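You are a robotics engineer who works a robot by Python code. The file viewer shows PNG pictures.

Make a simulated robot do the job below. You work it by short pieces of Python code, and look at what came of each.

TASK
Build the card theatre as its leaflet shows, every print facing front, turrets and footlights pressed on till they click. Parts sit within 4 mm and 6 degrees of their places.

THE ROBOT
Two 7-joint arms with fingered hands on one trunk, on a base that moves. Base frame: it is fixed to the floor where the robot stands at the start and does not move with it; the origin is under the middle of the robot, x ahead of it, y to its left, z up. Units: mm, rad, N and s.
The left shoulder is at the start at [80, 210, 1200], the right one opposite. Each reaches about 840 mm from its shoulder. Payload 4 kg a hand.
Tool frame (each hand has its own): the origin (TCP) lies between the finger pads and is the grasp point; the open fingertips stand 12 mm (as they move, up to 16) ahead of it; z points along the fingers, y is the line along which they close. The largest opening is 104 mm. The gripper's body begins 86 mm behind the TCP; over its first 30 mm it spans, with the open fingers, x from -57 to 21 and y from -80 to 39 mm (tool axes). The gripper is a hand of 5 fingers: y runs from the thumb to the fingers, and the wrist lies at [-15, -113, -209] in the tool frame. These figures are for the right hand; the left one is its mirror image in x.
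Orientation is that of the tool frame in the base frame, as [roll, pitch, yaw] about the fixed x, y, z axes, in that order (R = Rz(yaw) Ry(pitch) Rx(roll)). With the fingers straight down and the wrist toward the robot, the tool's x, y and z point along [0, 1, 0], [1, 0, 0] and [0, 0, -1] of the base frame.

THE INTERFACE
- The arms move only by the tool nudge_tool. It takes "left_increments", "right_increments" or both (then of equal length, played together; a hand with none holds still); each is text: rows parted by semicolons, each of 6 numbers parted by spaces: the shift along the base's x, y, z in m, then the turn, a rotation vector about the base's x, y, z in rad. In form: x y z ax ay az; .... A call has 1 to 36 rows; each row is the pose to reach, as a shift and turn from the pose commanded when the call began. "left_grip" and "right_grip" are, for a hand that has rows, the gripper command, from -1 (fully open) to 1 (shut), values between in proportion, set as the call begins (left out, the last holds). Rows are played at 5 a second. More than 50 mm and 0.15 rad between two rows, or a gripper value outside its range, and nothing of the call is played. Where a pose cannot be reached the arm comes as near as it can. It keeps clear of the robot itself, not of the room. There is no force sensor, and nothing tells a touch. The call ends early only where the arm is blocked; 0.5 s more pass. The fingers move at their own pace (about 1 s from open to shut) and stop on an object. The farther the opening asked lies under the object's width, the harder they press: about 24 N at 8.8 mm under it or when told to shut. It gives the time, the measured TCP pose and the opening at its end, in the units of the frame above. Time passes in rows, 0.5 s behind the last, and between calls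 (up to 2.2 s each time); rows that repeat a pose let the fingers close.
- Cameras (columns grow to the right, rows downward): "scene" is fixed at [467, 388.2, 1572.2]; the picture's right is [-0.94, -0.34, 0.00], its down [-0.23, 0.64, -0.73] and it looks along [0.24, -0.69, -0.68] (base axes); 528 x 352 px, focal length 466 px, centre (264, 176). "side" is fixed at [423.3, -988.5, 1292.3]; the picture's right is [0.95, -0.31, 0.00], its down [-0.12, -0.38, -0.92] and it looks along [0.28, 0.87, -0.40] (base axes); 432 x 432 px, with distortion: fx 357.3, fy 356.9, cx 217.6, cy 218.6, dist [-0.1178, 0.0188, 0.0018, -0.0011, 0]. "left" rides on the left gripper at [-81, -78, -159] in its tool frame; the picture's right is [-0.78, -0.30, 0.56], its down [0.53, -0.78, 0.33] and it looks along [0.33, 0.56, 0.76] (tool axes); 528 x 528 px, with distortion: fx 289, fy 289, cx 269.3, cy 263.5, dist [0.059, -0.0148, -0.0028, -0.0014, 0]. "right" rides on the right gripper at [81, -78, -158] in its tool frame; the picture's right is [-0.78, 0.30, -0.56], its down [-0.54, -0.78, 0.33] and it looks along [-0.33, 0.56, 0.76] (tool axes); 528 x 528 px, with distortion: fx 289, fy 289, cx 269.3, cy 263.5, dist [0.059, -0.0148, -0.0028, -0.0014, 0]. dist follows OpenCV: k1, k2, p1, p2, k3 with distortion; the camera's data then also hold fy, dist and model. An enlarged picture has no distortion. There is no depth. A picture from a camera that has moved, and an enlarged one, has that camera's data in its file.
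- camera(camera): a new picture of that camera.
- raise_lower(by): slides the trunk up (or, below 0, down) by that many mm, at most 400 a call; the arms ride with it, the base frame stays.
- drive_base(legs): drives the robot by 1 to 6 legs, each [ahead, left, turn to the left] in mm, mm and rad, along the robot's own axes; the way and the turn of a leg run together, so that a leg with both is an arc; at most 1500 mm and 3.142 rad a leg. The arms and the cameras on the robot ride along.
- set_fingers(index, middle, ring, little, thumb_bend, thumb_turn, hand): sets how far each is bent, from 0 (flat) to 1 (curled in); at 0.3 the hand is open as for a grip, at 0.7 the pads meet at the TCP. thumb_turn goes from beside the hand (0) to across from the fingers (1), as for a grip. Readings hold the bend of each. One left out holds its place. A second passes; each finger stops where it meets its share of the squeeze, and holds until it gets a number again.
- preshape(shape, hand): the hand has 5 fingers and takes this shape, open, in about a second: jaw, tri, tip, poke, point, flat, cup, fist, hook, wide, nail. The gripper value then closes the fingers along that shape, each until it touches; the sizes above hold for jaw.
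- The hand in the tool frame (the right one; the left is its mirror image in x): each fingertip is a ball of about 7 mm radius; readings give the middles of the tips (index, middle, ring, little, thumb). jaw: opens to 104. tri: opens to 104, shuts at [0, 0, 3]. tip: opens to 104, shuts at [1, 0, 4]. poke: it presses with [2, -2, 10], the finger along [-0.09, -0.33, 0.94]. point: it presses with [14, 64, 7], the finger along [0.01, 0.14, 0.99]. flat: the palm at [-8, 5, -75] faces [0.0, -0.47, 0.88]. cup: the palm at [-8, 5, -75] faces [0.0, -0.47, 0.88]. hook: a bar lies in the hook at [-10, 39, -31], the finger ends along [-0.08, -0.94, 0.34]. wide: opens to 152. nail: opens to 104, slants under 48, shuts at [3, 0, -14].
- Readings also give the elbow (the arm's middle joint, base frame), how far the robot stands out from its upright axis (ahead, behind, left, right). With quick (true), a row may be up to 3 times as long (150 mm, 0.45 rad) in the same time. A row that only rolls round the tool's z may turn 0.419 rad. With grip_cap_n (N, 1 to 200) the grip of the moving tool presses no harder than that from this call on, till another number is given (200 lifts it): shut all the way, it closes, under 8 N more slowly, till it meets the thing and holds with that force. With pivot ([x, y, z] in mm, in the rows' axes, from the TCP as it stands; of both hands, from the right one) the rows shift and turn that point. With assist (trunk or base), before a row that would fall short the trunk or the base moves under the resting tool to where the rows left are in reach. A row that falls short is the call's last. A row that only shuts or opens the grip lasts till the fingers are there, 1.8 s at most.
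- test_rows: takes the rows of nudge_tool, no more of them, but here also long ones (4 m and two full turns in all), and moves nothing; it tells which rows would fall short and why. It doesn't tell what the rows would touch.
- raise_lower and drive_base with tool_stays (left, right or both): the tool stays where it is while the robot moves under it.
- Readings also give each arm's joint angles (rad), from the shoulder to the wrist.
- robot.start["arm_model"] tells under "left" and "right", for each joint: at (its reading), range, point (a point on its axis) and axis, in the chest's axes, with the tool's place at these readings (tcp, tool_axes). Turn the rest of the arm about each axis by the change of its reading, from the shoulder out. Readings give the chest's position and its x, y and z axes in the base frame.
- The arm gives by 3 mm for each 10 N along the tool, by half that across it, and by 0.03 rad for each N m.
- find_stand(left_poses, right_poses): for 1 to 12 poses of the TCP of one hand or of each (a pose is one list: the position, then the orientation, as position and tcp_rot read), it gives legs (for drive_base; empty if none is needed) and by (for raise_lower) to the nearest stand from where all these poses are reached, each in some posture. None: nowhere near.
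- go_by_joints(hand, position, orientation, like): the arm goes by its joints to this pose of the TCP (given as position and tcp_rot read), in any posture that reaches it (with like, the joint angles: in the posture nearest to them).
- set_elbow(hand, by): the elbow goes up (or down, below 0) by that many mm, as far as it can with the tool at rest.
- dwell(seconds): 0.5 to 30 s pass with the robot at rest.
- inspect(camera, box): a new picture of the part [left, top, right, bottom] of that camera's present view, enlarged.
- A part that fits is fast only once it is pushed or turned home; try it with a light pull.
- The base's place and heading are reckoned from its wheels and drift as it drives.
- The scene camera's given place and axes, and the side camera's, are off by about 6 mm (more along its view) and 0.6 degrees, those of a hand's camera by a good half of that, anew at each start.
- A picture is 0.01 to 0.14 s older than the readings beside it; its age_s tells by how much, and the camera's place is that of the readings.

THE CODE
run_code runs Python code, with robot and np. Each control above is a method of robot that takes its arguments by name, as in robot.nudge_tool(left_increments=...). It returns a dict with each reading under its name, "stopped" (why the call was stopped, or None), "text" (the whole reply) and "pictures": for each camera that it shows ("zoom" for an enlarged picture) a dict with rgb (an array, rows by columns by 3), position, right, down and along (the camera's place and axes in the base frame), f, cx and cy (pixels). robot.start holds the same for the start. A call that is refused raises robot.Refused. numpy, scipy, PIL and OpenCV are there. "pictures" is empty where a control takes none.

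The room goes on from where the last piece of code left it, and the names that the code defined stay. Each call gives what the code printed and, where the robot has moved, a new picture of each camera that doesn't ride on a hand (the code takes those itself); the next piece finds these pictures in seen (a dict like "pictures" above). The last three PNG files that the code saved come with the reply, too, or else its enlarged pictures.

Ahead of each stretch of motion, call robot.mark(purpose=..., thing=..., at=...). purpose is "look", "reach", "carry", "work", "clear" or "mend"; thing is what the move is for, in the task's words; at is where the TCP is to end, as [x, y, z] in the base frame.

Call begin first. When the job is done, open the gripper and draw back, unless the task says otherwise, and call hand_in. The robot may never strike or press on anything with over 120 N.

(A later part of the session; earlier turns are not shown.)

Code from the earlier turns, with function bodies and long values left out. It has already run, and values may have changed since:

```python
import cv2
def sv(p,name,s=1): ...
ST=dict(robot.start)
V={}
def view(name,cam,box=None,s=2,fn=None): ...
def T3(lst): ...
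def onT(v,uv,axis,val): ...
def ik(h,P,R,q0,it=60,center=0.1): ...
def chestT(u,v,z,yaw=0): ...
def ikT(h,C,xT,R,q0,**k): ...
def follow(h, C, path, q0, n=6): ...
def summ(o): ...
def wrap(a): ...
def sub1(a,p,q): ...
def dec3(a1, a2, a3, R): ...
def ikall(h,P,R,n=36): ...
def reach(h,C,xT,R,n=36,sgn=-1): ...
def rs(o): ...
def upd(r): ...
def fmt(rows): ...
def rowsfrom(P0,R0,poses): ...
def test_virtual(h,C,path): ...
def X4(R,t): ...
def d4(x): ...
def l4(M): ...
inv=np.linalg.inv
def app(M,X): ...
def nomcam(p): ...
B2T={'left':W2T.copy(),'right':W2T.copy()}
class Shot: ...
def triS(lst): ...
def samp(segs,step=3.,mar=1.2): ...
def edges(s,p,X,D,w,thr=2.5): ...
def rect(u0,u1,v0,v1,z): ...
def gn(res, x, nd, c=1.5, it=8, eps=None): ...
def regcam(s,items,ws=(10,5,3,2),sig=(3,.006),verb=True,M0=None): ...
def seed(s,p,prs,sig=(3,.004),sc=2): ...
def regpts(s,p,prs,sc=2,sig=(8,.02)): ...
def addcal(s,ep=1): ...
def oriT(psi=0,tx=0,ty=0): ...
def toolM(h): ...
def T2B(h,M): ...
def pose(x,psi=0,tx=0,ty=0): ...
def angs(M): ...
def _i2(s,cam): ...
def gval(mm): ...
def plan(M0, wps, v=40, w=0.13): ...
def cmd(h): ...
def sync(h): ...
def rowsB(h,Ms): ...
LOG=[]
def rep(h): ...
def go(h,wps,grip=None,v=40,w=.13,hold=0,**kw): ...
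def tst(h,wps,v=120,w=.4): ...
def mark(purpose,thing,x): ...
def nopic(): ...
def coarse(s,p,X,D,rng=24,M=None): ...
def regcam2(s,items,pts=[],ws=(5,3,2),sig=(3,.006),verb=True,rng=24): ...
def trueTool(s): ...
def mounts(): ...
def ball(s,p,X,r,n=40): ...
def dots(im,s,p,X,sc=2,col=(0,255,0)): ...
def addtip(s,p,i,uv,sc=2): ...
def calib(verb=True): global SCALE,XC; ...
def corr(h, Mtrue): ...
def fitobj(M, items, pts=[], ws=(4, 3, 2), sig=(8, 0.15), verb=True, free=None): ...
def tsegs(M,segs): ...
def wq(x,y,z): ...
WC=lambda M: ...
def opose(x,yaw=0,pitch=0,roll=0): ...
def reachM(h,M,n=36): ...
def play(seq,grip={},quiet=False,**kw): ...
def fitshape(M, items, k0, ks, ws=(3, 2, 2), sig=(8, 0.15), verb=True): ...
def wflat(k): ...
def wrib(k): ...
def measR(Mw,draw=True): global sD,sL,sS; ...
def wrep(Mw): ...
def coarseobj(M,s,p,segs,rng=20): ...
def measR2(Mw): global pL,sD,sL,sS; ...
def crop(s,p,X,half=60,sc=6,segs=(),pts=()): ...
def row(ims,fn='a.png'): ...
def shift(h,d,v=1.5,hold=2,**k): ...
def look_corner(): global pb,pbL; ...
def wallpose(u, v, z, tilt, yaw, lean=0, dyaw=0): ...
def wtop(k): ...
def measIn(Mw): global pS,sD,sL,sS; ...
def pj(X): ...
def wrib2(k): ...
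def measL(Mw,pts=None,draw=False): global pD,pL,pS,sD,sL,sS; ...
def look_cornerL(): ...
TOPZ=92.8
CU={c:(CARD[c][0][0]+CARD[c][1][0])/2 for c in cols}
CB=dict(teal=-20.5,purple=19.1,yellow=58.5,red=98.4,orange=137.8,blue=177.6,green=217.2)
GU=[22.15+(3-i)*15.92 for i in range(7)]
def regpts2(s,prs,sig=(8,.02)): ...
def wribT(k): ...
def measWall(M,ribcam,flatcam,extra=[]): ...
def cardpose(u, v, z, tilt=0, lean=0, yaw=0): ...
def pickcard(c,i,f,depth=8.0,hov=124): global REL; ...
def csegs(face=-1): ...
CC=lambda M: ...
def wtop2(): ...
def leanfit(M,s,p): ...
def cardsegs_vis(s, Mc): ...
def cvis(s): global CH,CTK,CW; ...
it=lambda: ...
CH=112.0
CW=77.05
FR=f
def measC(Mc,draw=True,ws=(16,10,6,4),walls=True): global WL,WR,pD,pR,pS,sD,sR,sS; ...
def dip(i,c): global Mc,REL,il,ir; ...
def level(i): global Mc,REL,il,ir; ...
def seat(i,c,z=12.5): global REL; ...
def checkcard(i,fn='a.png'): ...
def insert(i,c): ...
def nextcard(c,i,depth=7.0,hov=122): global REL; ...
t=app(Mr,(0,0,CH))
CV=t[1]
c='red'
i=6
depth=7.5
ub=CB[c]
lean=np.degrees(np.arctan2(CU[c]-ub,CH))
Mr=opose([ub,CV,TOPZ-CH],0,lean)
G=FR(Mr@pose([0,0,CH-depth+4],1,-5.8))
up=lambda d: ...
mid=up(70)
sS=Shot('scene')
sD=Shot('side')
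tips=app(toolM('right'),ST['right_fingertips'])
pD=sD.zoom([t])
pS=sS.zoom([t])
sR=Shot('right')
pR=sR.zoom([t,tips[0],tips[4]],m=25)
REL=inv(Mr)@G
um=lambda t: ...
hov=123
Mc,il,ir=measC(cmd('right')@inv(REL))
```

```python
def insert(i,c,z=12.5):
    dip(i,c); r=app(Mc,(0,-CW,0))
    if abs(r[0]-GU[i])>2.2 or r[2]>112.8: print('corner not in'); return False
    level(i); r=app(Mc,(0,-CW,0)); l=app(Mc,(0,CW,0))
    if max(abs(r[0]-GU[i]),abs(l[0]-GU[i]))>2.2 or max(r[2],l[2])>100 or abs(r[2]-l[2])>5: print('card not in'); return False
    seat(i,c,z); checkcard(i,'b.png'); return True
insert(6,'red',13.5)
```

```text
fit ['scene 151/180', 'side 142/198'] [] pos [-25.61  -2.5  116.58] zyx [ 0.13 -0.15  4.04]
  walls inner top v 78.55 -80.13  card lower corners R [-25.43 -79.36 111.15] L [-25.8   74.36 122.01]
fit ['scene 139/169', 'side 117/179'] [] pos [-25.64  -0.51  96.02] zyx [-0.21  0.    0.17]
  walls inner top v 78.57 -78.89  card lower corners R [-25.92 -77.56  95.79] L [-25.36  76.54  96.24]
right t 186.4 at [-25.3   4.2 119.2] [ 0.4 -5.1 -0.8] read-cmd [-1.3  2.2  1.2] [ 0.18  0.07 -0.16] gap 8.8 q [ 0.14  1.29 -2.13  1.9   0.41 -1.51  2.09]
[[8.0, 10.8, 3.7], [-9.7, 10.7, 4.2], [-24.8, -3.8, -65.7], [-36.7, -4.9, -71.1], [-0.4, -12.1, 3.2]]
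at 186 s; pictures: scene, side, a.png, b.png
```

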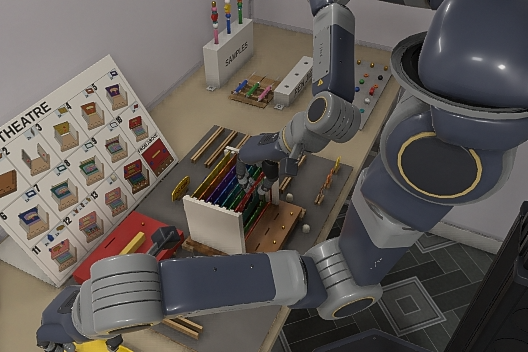

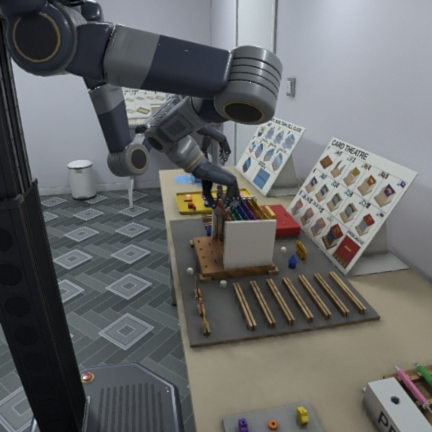

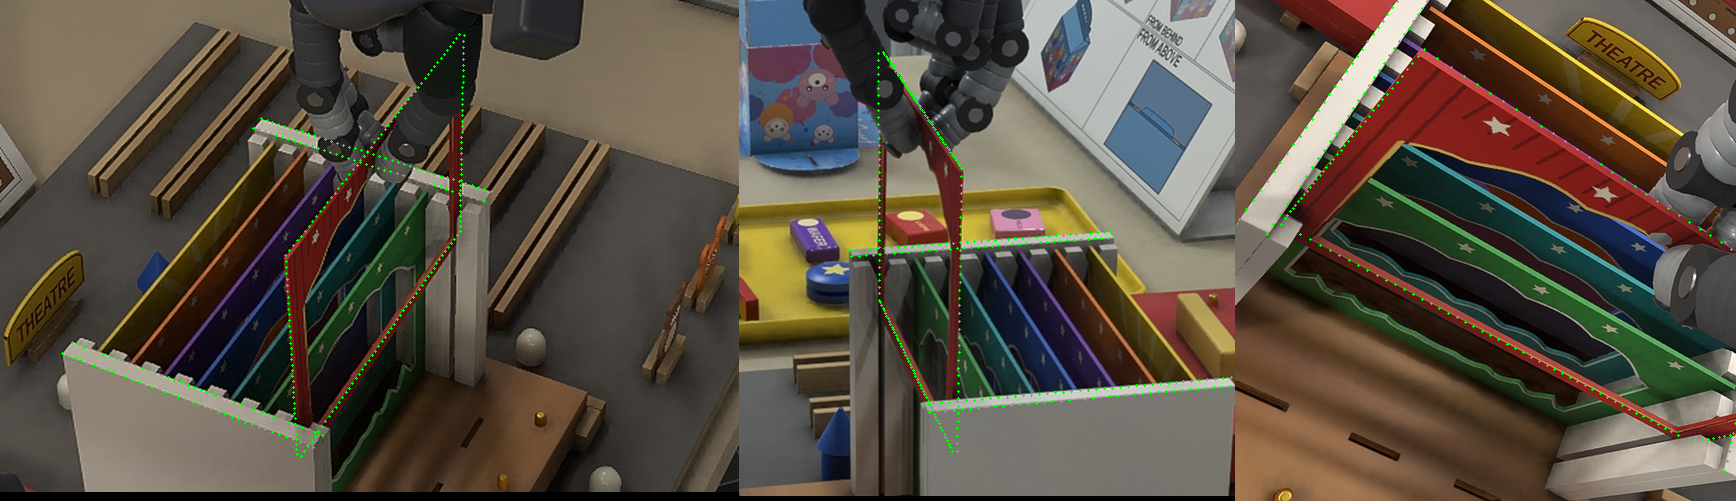

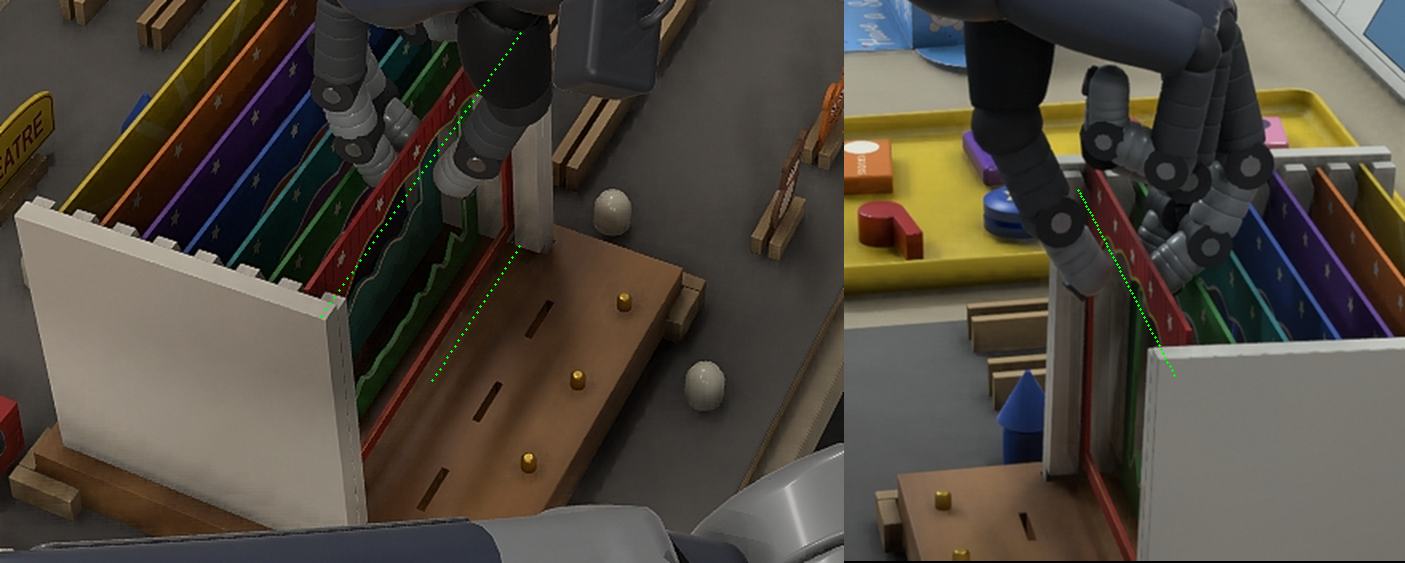

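```python
Mc,il,ir=measC(opose([GU[6],0,11]),draw=False,ws=(10,6,4))
sS=Shot('scene'); pS=sS.zoom(CC(Mc),m=4); sD=Shot('side'); pD=sD.zoom(CC(Mc),m=4); sR=Shot('right'); pR=sR.zoom(CC(Mc)[[0,2,3]],m=14)
sS.draw(pS,[],'a.png',2.2,pts=CC(Mc)); sD.draw(pD,[],'b.png',2,pts=CC(Mc)); sv(pR,'c.png',1.8)
print(app(inv(Mc)@toolM('right'),ST['right_fingertips']).round(1), app(toolM('right'),ST['right_fingertips']).round(1))
```

```text
fit ['scene 79/106', 'side 82/130'] [] pos [-22.26  -1.66   5.15] zyx [ 0.5  -0.33  0.31]
  walls inner top v 78.01 -76.76  card lower corners R [-21.6  -78.7    4.73] L [-22.93  75.39   5.57]
[[  8.8  14.4 111.1]
 [  8.7  -3.3 110.9]
 [-11.7 -17.  179.6]
 [-13.2 -28.8 185.1]
 [-14.1   6.1 109.8]] [[-14.2  12.2 116.3]
 [-14.2  -5.5 116.1]
 [-34.8 -19.7 184.6]
 [-36.3 -31.6 190. ]
 [-37.1   3.7 114.9]]
at 186 s; pictures: a.png, b.png, c.png
```

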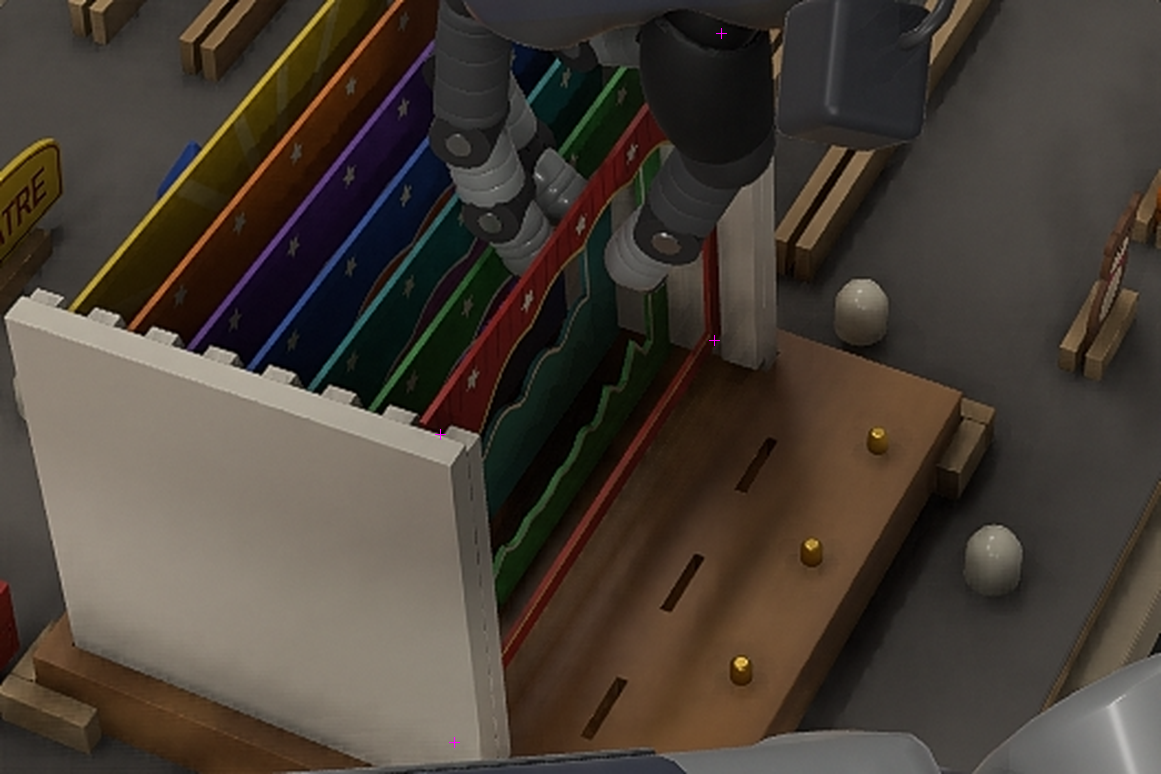

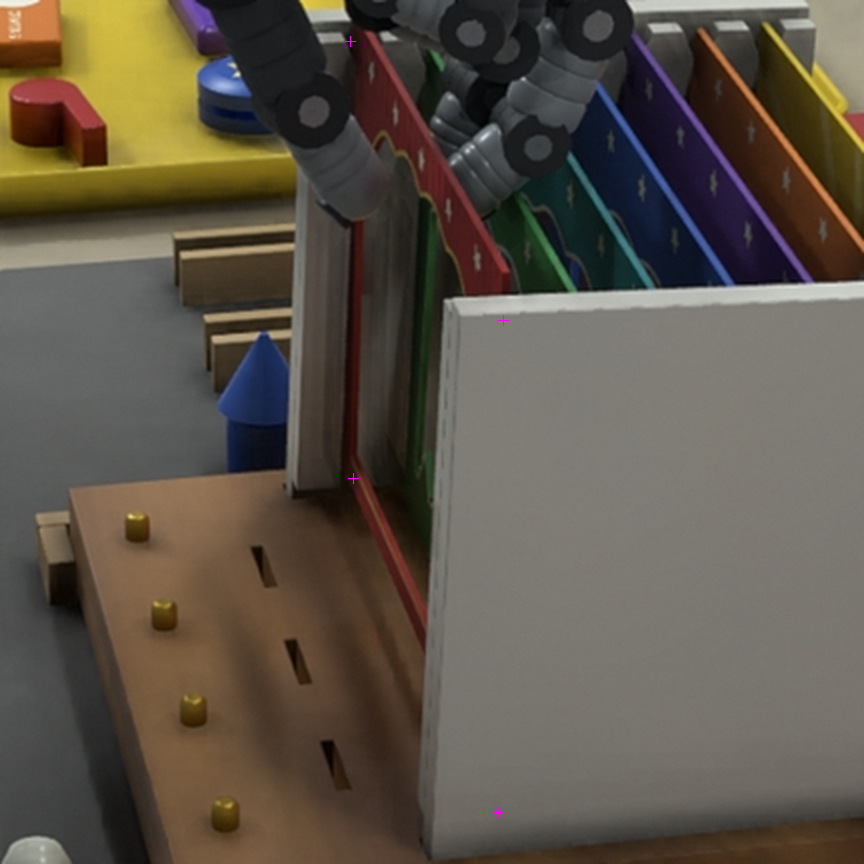

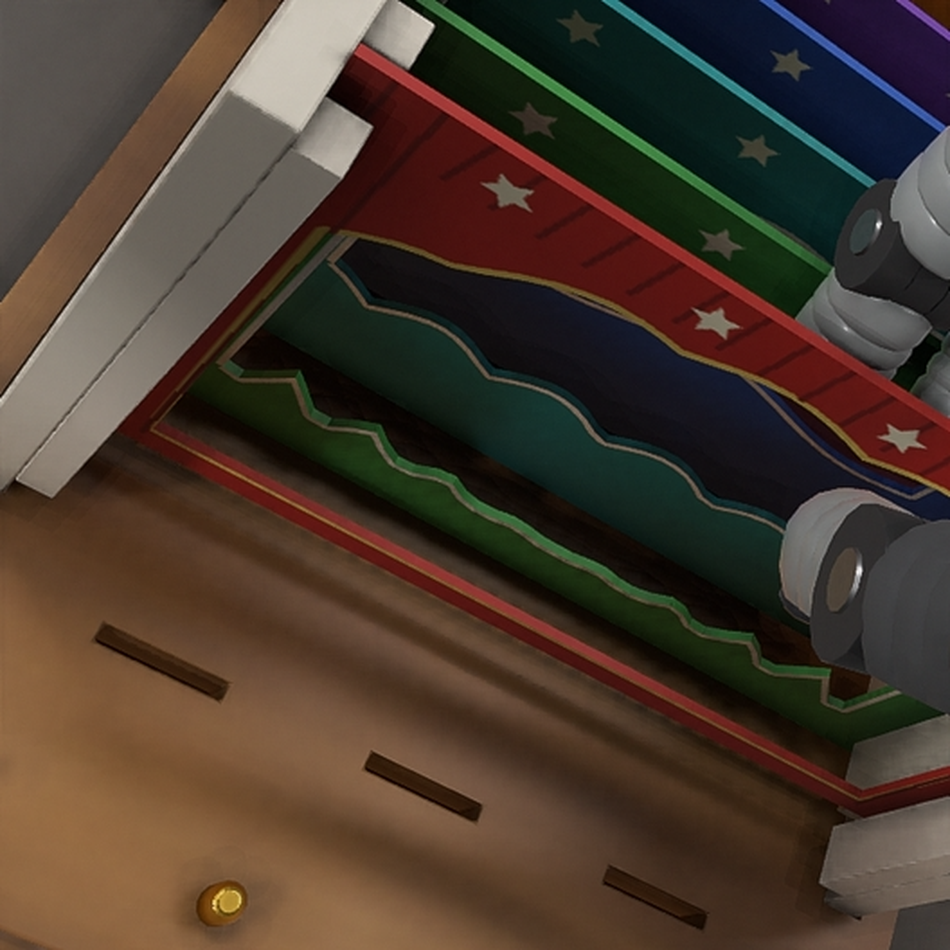

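```python
c=cmd('right'); a=c.copy(); a[:3,3]+=[-1.5,0,8]; b=c.copy(); b[:3,3]+=[-1.5,0,26]
go('right',[(a,5),(b,12)],hold=1)
sS=Shot('scene'); sD=Shot('side'); P=[(u,v,z) for u in (-37.5,81.8) for v,z in ((86.2,117.3),(-86.2,117.3),(86.2,0),(-86.2,0))]
pS=sS.zoom(P,m=4); pD=sD.zoom(P,m=4); sg=[((g,-77,112),(g,77,112)) for g in GU]
sS.draw(pS,sg[-2:],'a.png',2.2,pts=P); sD.draw(pD,sg[-2:],'b.png',2.2,pts=P)
```

```text
right t 188.1 at [-26.8   4.1 144.6] [ 0.4 -5.1 -0.7] read-cmd [-1.3  2.2  0.6] [ 0.23  0.12 -0.16] gap 9.7 q [ 0.15  1.34 -2.07  1.96  0.47 -1.55  2.07]
at 188 s; pictures: scene, side, a.png, b.png
```

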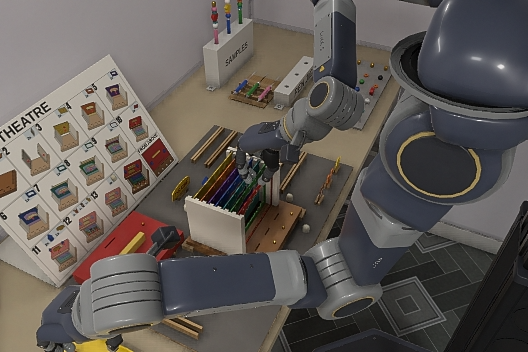

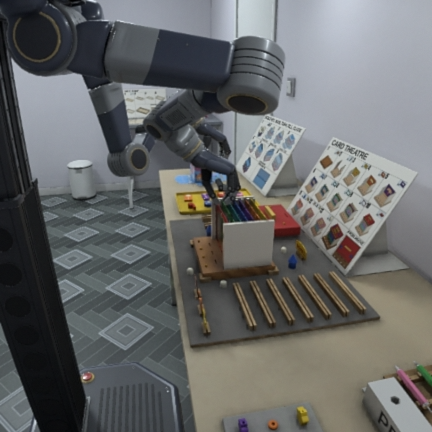

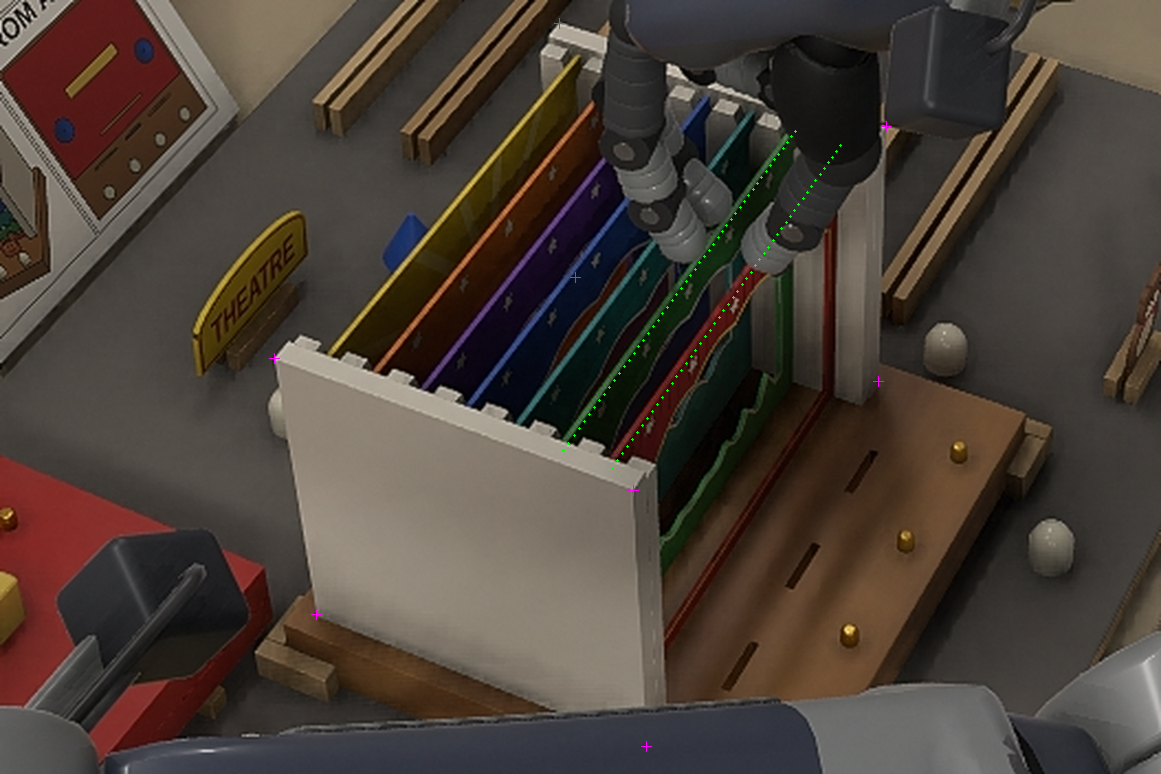

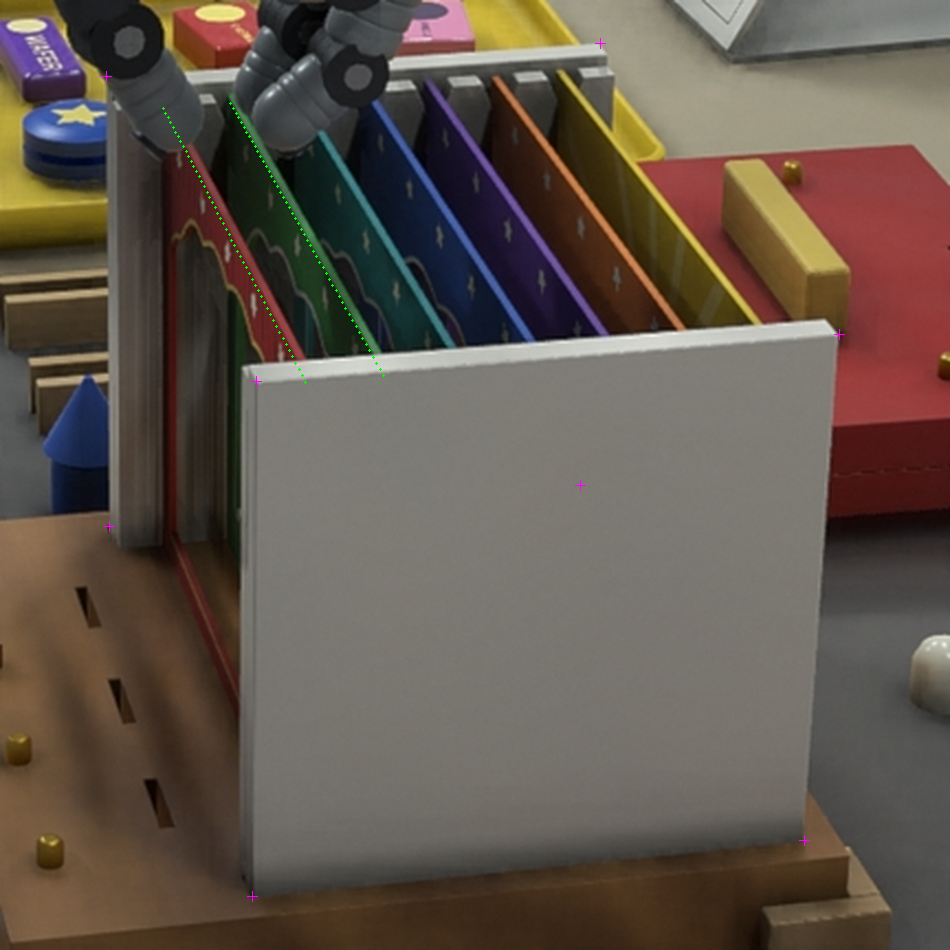

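```python
WL=opose([22.15,82.45,-15.2],0); WR=opose([22.15,-82.7,-15.2],180)
view('S9','scene',[130,132,182,184],3,'a.png')
sR=Shot('right'); sL=Shot('left'); sv(np.hstack([sL.full['rgb'],sR.full['rgb']]),'b.png',1.6)
sv(V['L0b']['rgb'][140:350,150:440],'c.png',4)
```

```text
at 188 s; pictures: a.png, b.png, c.png
```

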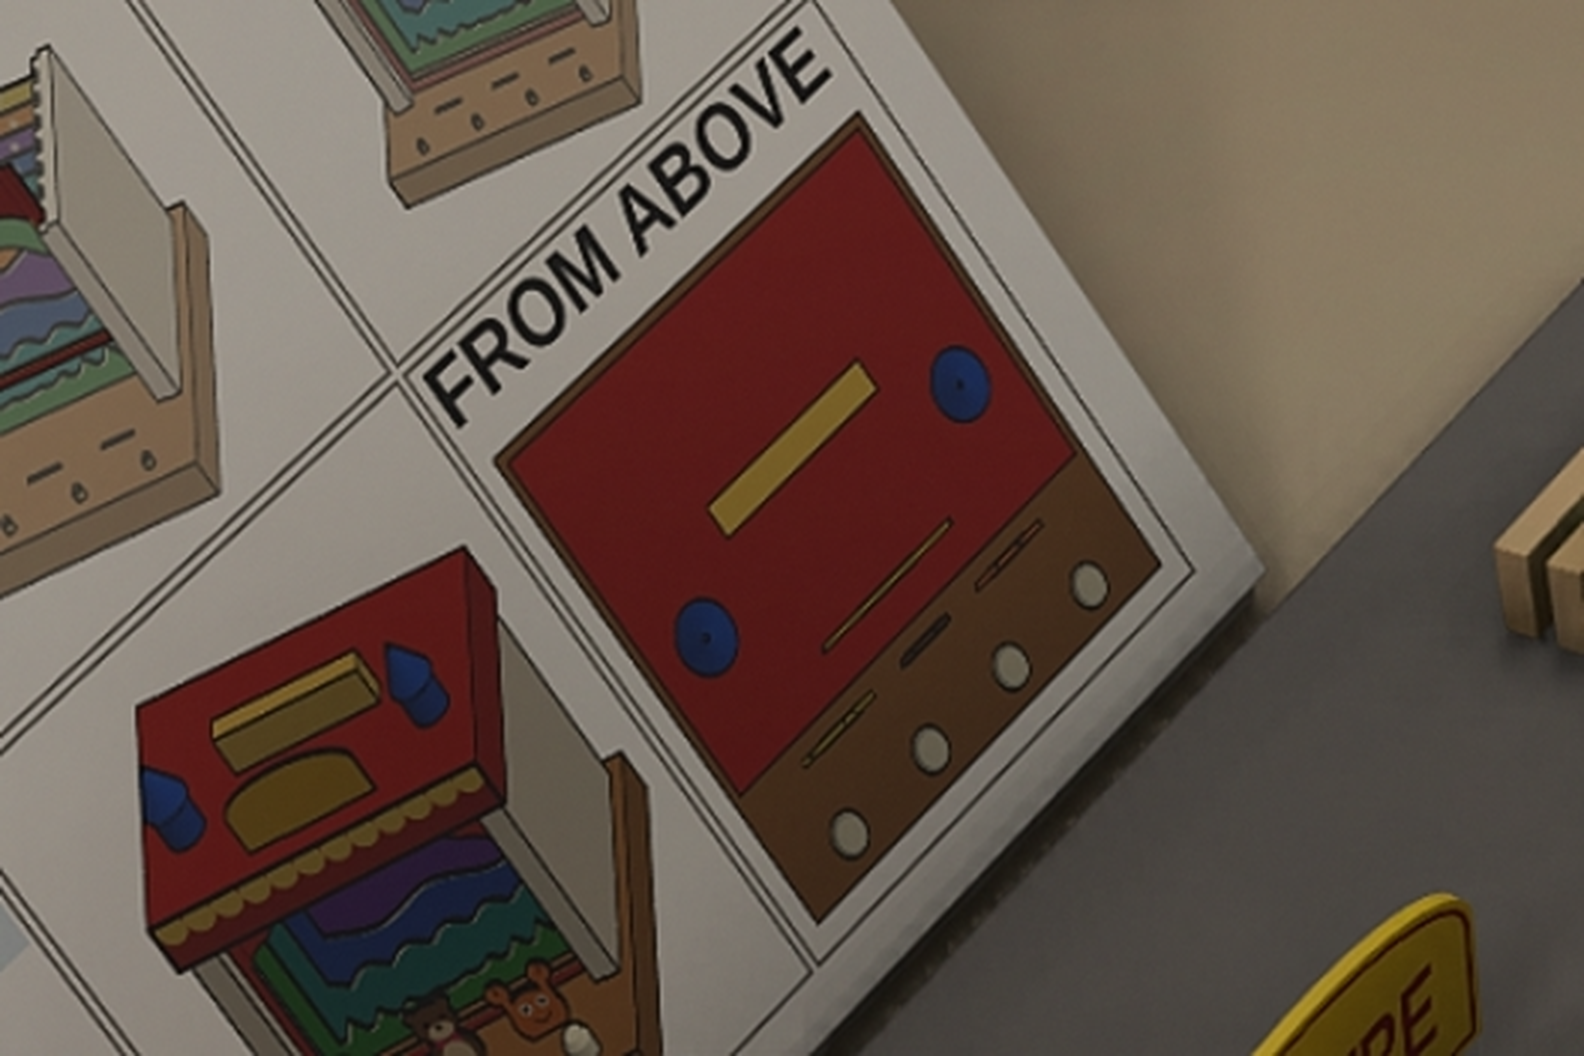

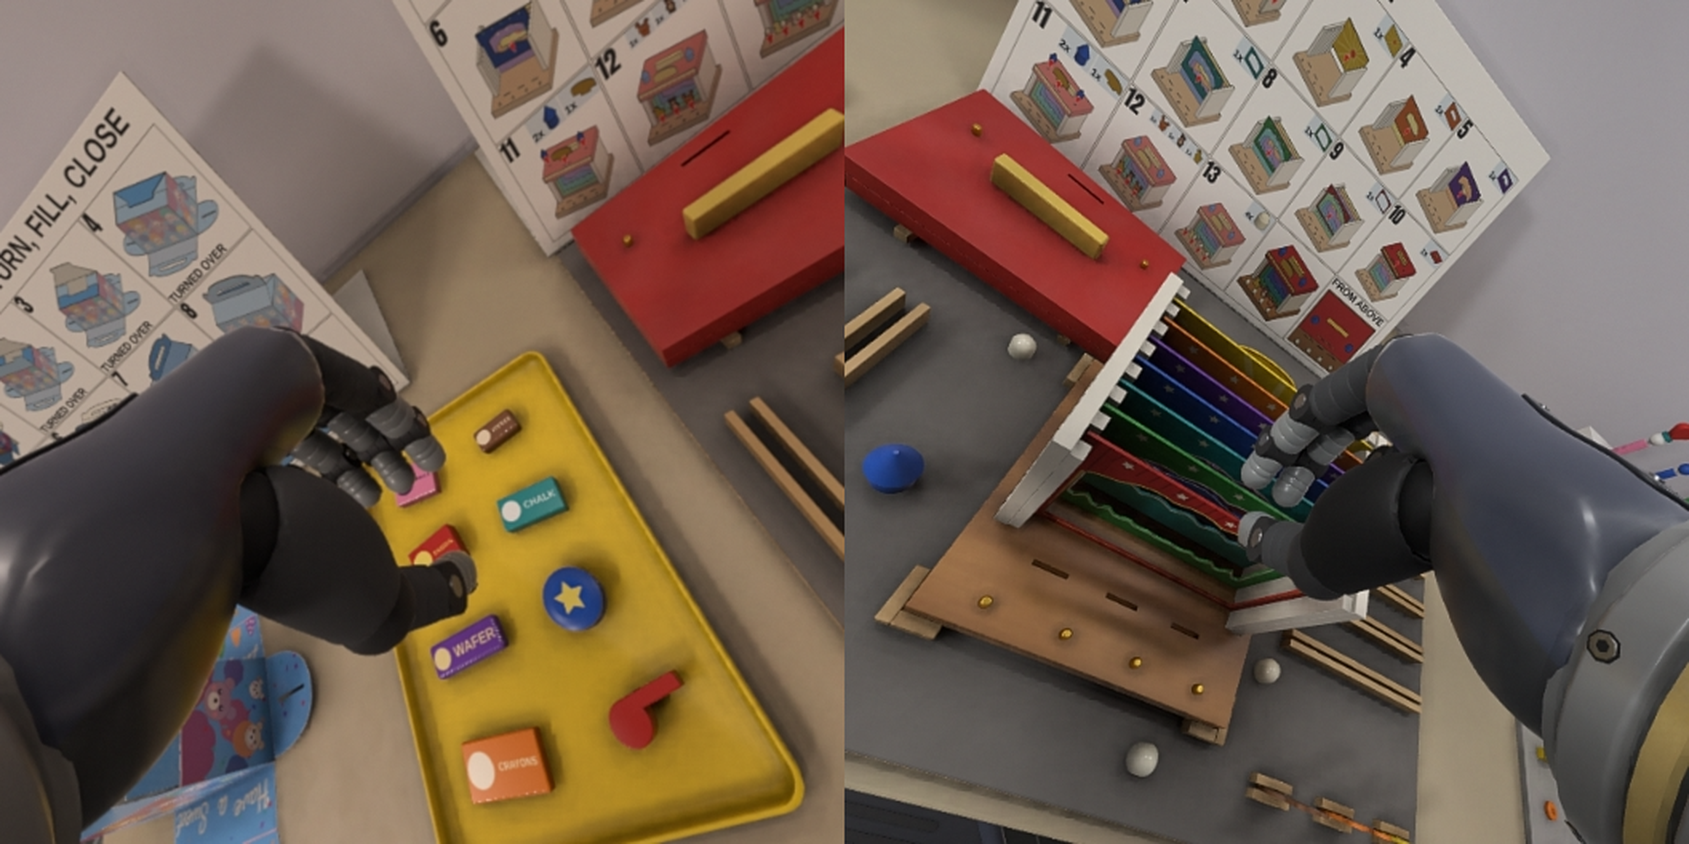

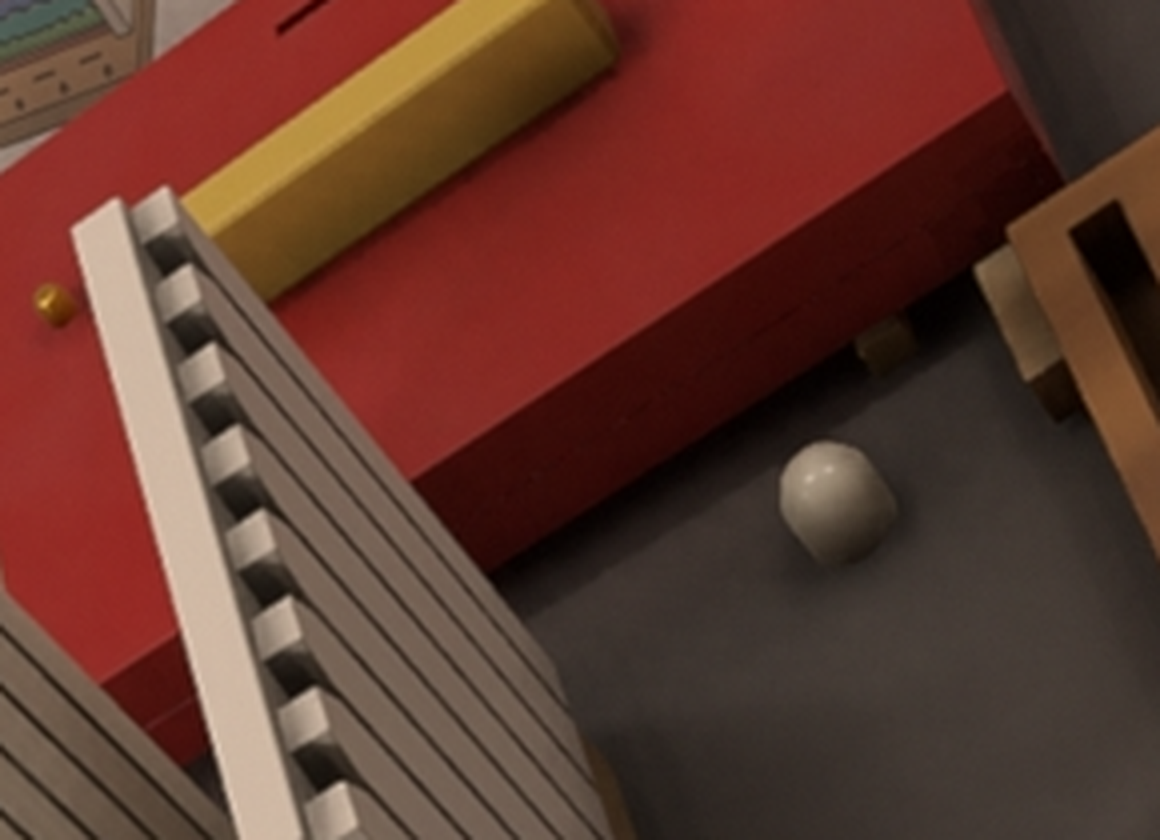

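```python
Hh=cv2.getPerspectiveTransform(np.float32([(494,459),(859,112),(1160,564),(819,923)]),np.float32([(89.5,94.25),(89.5,-94.25),(-89.5,-94.25),(-89.5,94.25)]))
for n,uv in dict(roofBL=(509,461),roofBR=(857,128),roofFR=(1075,453),roofFL=(741,796),h1=(707,511),h2=(858,361),h3=(877,389),h4=(727,538),tL=(706,638),tR=(960,384),s1=(824,650),s2=(950,521),duck=(840,729),bear=(925,640),crab=(1009,555),f1=(850,834),f4=(1090,584)).items():
    print(n,cv2.perspectiveTransform(np.float32([[uv]]),Hh)[0,0].round(1))
RHW,RHD,RH=90.7,63.3,24.3
# roof frame: origin at the middle of the top, x toward its back as installed
def rtop(k=None):
    hd,hw=(RHD,RHW) if k is None else k[:2]; return rect(-hd,hd,-hw,hw,0)
MR=opose([166.7,174.2,11.8],180-1.35)
RC=lambda M:app(M,[(a*RHD,b*RHW,z) for a in (-1,1) for b in (-1,1) for z in (0,-RH)])
pl=sL.zoom([(165,214,31),(105,266,-12),(232,263,12)],m=4); pr=sR.zoom([(105,266,-12),(232,263,12),(228,82,12),(101,85,-12)],m=2)
sv(pl,'a.png',2); sv(pr,'b.png',2)
```

```text
roofBL [85.8 90.2]
roofBR [ 86.2 -90.1]
roofFR [-42.  -90.5]
roofFL [-42.1  90.9]
h1 [30.8 40.9]
h2 [ 31.2 -39.2]
h3 [ 20.2 -39.2]
h4 [20.1 40.4]
tL [ 2.  68.1]
tR [  2.  -67.5]
s1 [-28.1  34.3]
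s2 [-27.9 -34. ]
duck [-50.   46.3]
bear [-49.7   0.2]
crab [-50.1 -45.8]
f1 [-76.6  65.7]
f4 [-76.8 -66.1]
at 188 s; pictures: a.png, b.png
```

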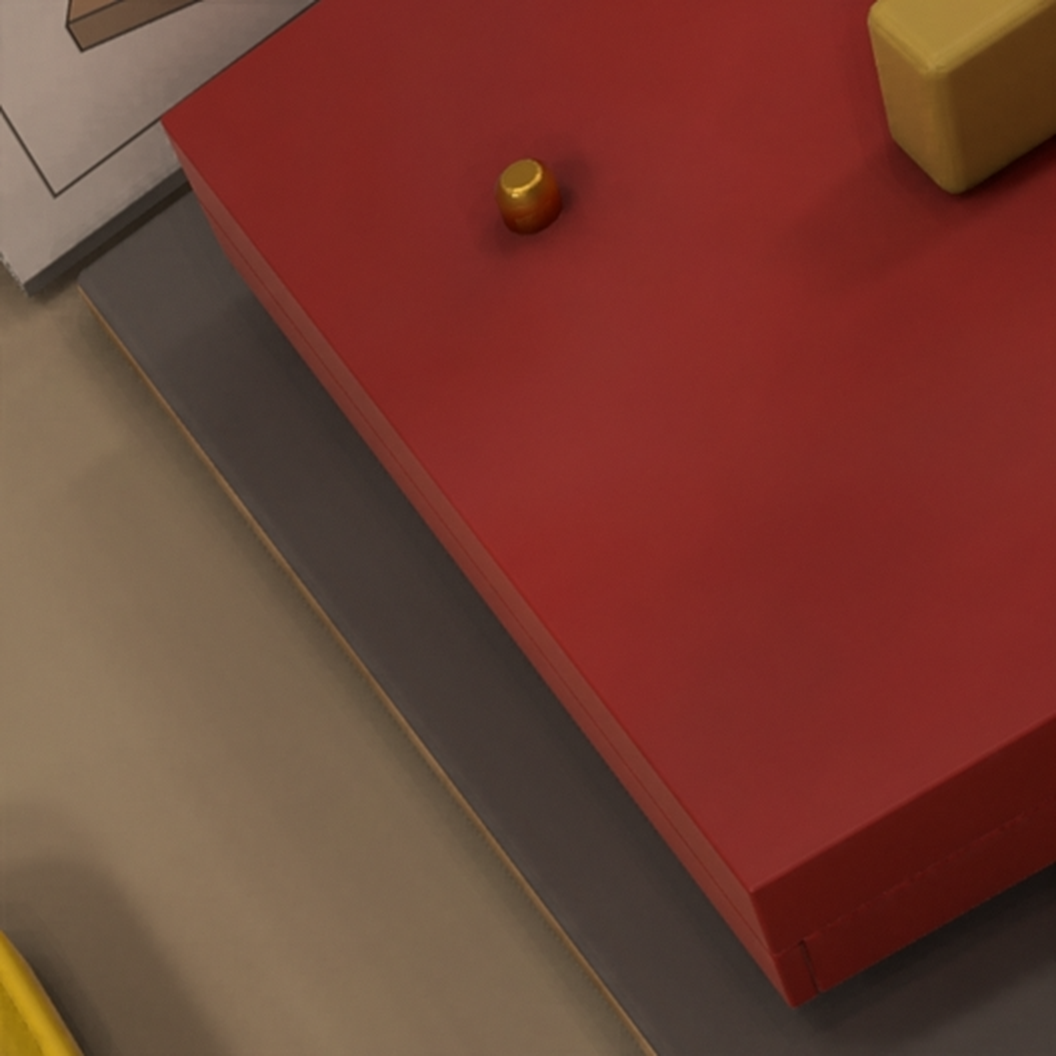

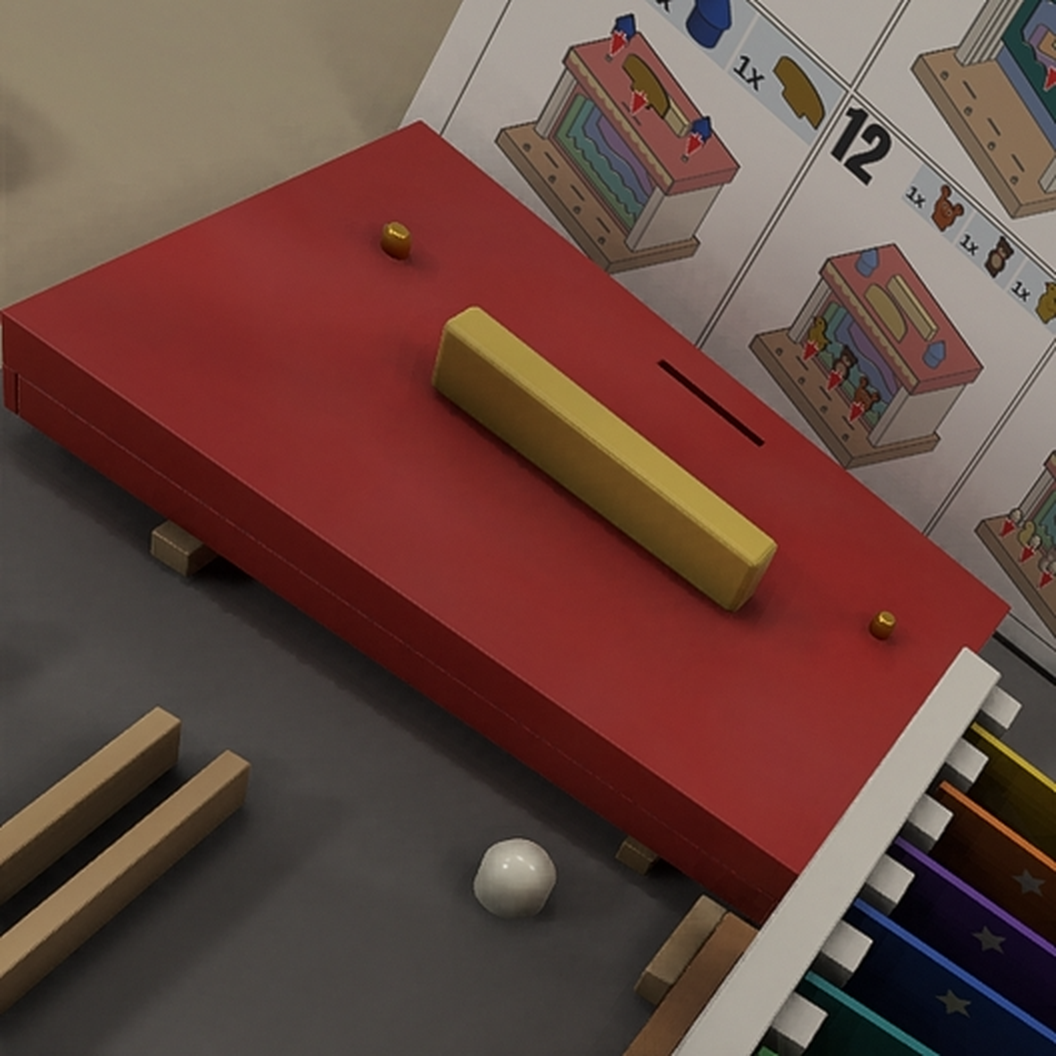

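```python
print('leaflet',[T3(l) for l in ([('S9',(1264,570)),('R0b',(589,166))],)], onT('D0c',(742,437),1,-75))
HG=app(MR,(3.5,0,14.7)); print('handle grip',HG)
def roofpath(h,sg):
    G=pose(HG,-1.35,-3); RELr=inv(MR)@G
    P=lambda x,yaw:opose(x,180+yaw)@RELr
    return [pose(HG+[-25,0,70],-1,-3),(G,20)],[(P([168,180,45],-1),12),(P([165,190,150],0),35),P([130,150,165],sg*50),P([70,70,165],sg*120),P([22.15,0,162],sg*179.9),(P([22.15,0,147],sg*179.9),10),(P([22.15,0,131],sg*179.9),10)]
for sg in (-1,1):
    a,b=roofpath('left',sg); print('left',sg,end=' '); tst('left',a+b,v=80,w=.2)
a,b=roofpath('right',1); print('right',end=' '); tst('right',a+b,v=80,w=.2); nopic()
```

```text
leaflet [(array([ 248.1, -119.2,   -8.2]), [0.35, 0.35])] [299.3 -75.  -41.5]
handle grip [163.201 174.282  26.5  ]
left -1 33 every row is in reach
left 1 33 left hand would fall short: row 21, 22, 23, 24, 25, 26, 27, 28, 29, 30, 31, 32, 33 (row 21: the arm would meet the other arm; short by 7.0 mm and 0.105 rad; another posture of the arm reaches the last pose; with assist the robot looks for a place from which the rows are in reach)
right 33 every row is in reach
at 188 s; pictures: scene, side, a.png
```

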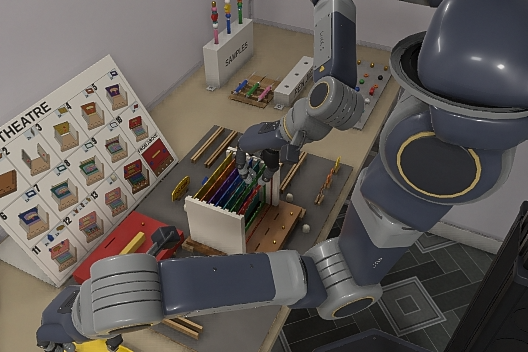

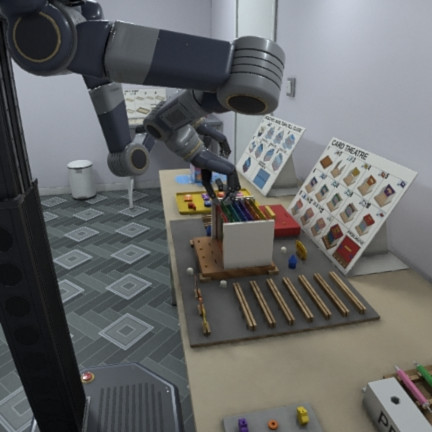

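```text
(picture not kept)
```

```python
G=pose(HG+[0.8,-1.3,-0.5],-1.35,-3)
mark('reach','roof handle',G[:3,3])
go('right',[pose([60,125,150],0,-4),pose([140,172,95],-1,-3),(pose(G[:3,3]+[-1,0,28],-1.35,-3),30),(G,13)],grip=gval(30))
print(ST['chest position'],ST['right_fingertips'])
assert abs(toolM('right')[2,3]-G[2,3])<3
go('right',[G],grip=1.0,grip_cap_n=14); print(ST['right_fingertips'])
REL=inv(MR)@G
mark('carry','roof onto the walls',(opose([22.15,0,131.3])@REL)[:3,3])
go('right',[(opose([167,176,24],178.65)@REL,7),(opose([169,186,62],178.65)@REL,16)],hold=1); print(ST['right_fingertips'])
def rsegs(s,M):
    o=app(inv(M),s.M[:3,3]); sg=rtop(); hd,hw=RHD,RHW
    if abs(o[0])>hd: x=np.sign(o[0])*hd; sg+=[((x,-hw,-RH),(x,hw,-RH))]
    if abs(o[1])>hw: y=np.sign(o[1])*hw; sg+=[((-hd,y,-RH),(hd,y,-RH))]
    return sg
def measRoof(M,ws=(14,9,6,4),draw=True):
    global sS,sD,pS,pD
    sS=Shot('scene'); sD=Shot('side'); pS=sS.zoom(RC(M),m=8); pD=sD.zoom(RC(M),m=8)
    it=lambda:[(sS,pS,rsegs(sS,M)),(sD,pD,rsegs(sD,M))]
    M=fitobj(M,it(),ws=ws,verb=False); M=fitobj(M,it(),ws=(3,2,2))
    if draw: row([s.draw(p,tsegs(M,sg),None,sc) for (s,p,sg),sc in zip(it(),(1.8,1.5))])
    return M
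Mr=measRoof(cmd('right')@inv(REL)); sR=Shot('right'); sv(sR.full,'b.png',1.6)
```

```text
right t 191.0 at [163.2 173.3  26. ] [-1.4 -2.7  0.1] read-cmd [-0.8  0.3  0. ] [ 0.07  0.29 -0.06] gap 30.6 q [-0.61  1.11 -1.71  0.32  0.75 -0.84  1.47]
[314.8, -167.4, 1329.1] [[7.5, 21.6, 3.7], [-9.5, 22.6, 4.3], [-25.2, -6.9, -55.2], [-36.7, -8.0, -61.9], [0.0, -23.3, 2.7]]
right t 192.3 at [163.6 172.9  26.2] [-1.5 -2.7  0.1] read-cmd [-0.4 -0.   0.2] [ 0.07  0.29 -0.17] gap 6.1 q [-0.61  1.11 -1.71  0.32  0.75 -0.84  1.47]
[[8.4, 11.1, 5.0], [-8.7, 11.7, 4.4], [-24.6, -7.3, -55.8], [-36.7, -8.0, -61.9], [0.3, -13.5, 2.6]]
right t 194.0 at [165.8 185.5  75.7] [-1.4 -2.7  0.1] read-cmd [-0.5  0.7 -0.5] [ 0.07  0.29 -0.06] gap 5.6 q [-0.55  1.21 -1.74  0.47  0.78 -0.96  1.47]
[[7.4, 8.9, 4.1], [-8.8, 9.3, 3.8], [-25.7, -5.1, -65.2], [-36.4, -4.6, -70.4], [0.3, -13.5, 2.6]]
fit ['scene 153/220', 'side 233/307'] [] pos [170.69 185.23  60.03] zyx [178.79  -2.37   1.55]
at 194 s; pictures: scene, side, a.png, b.png
```

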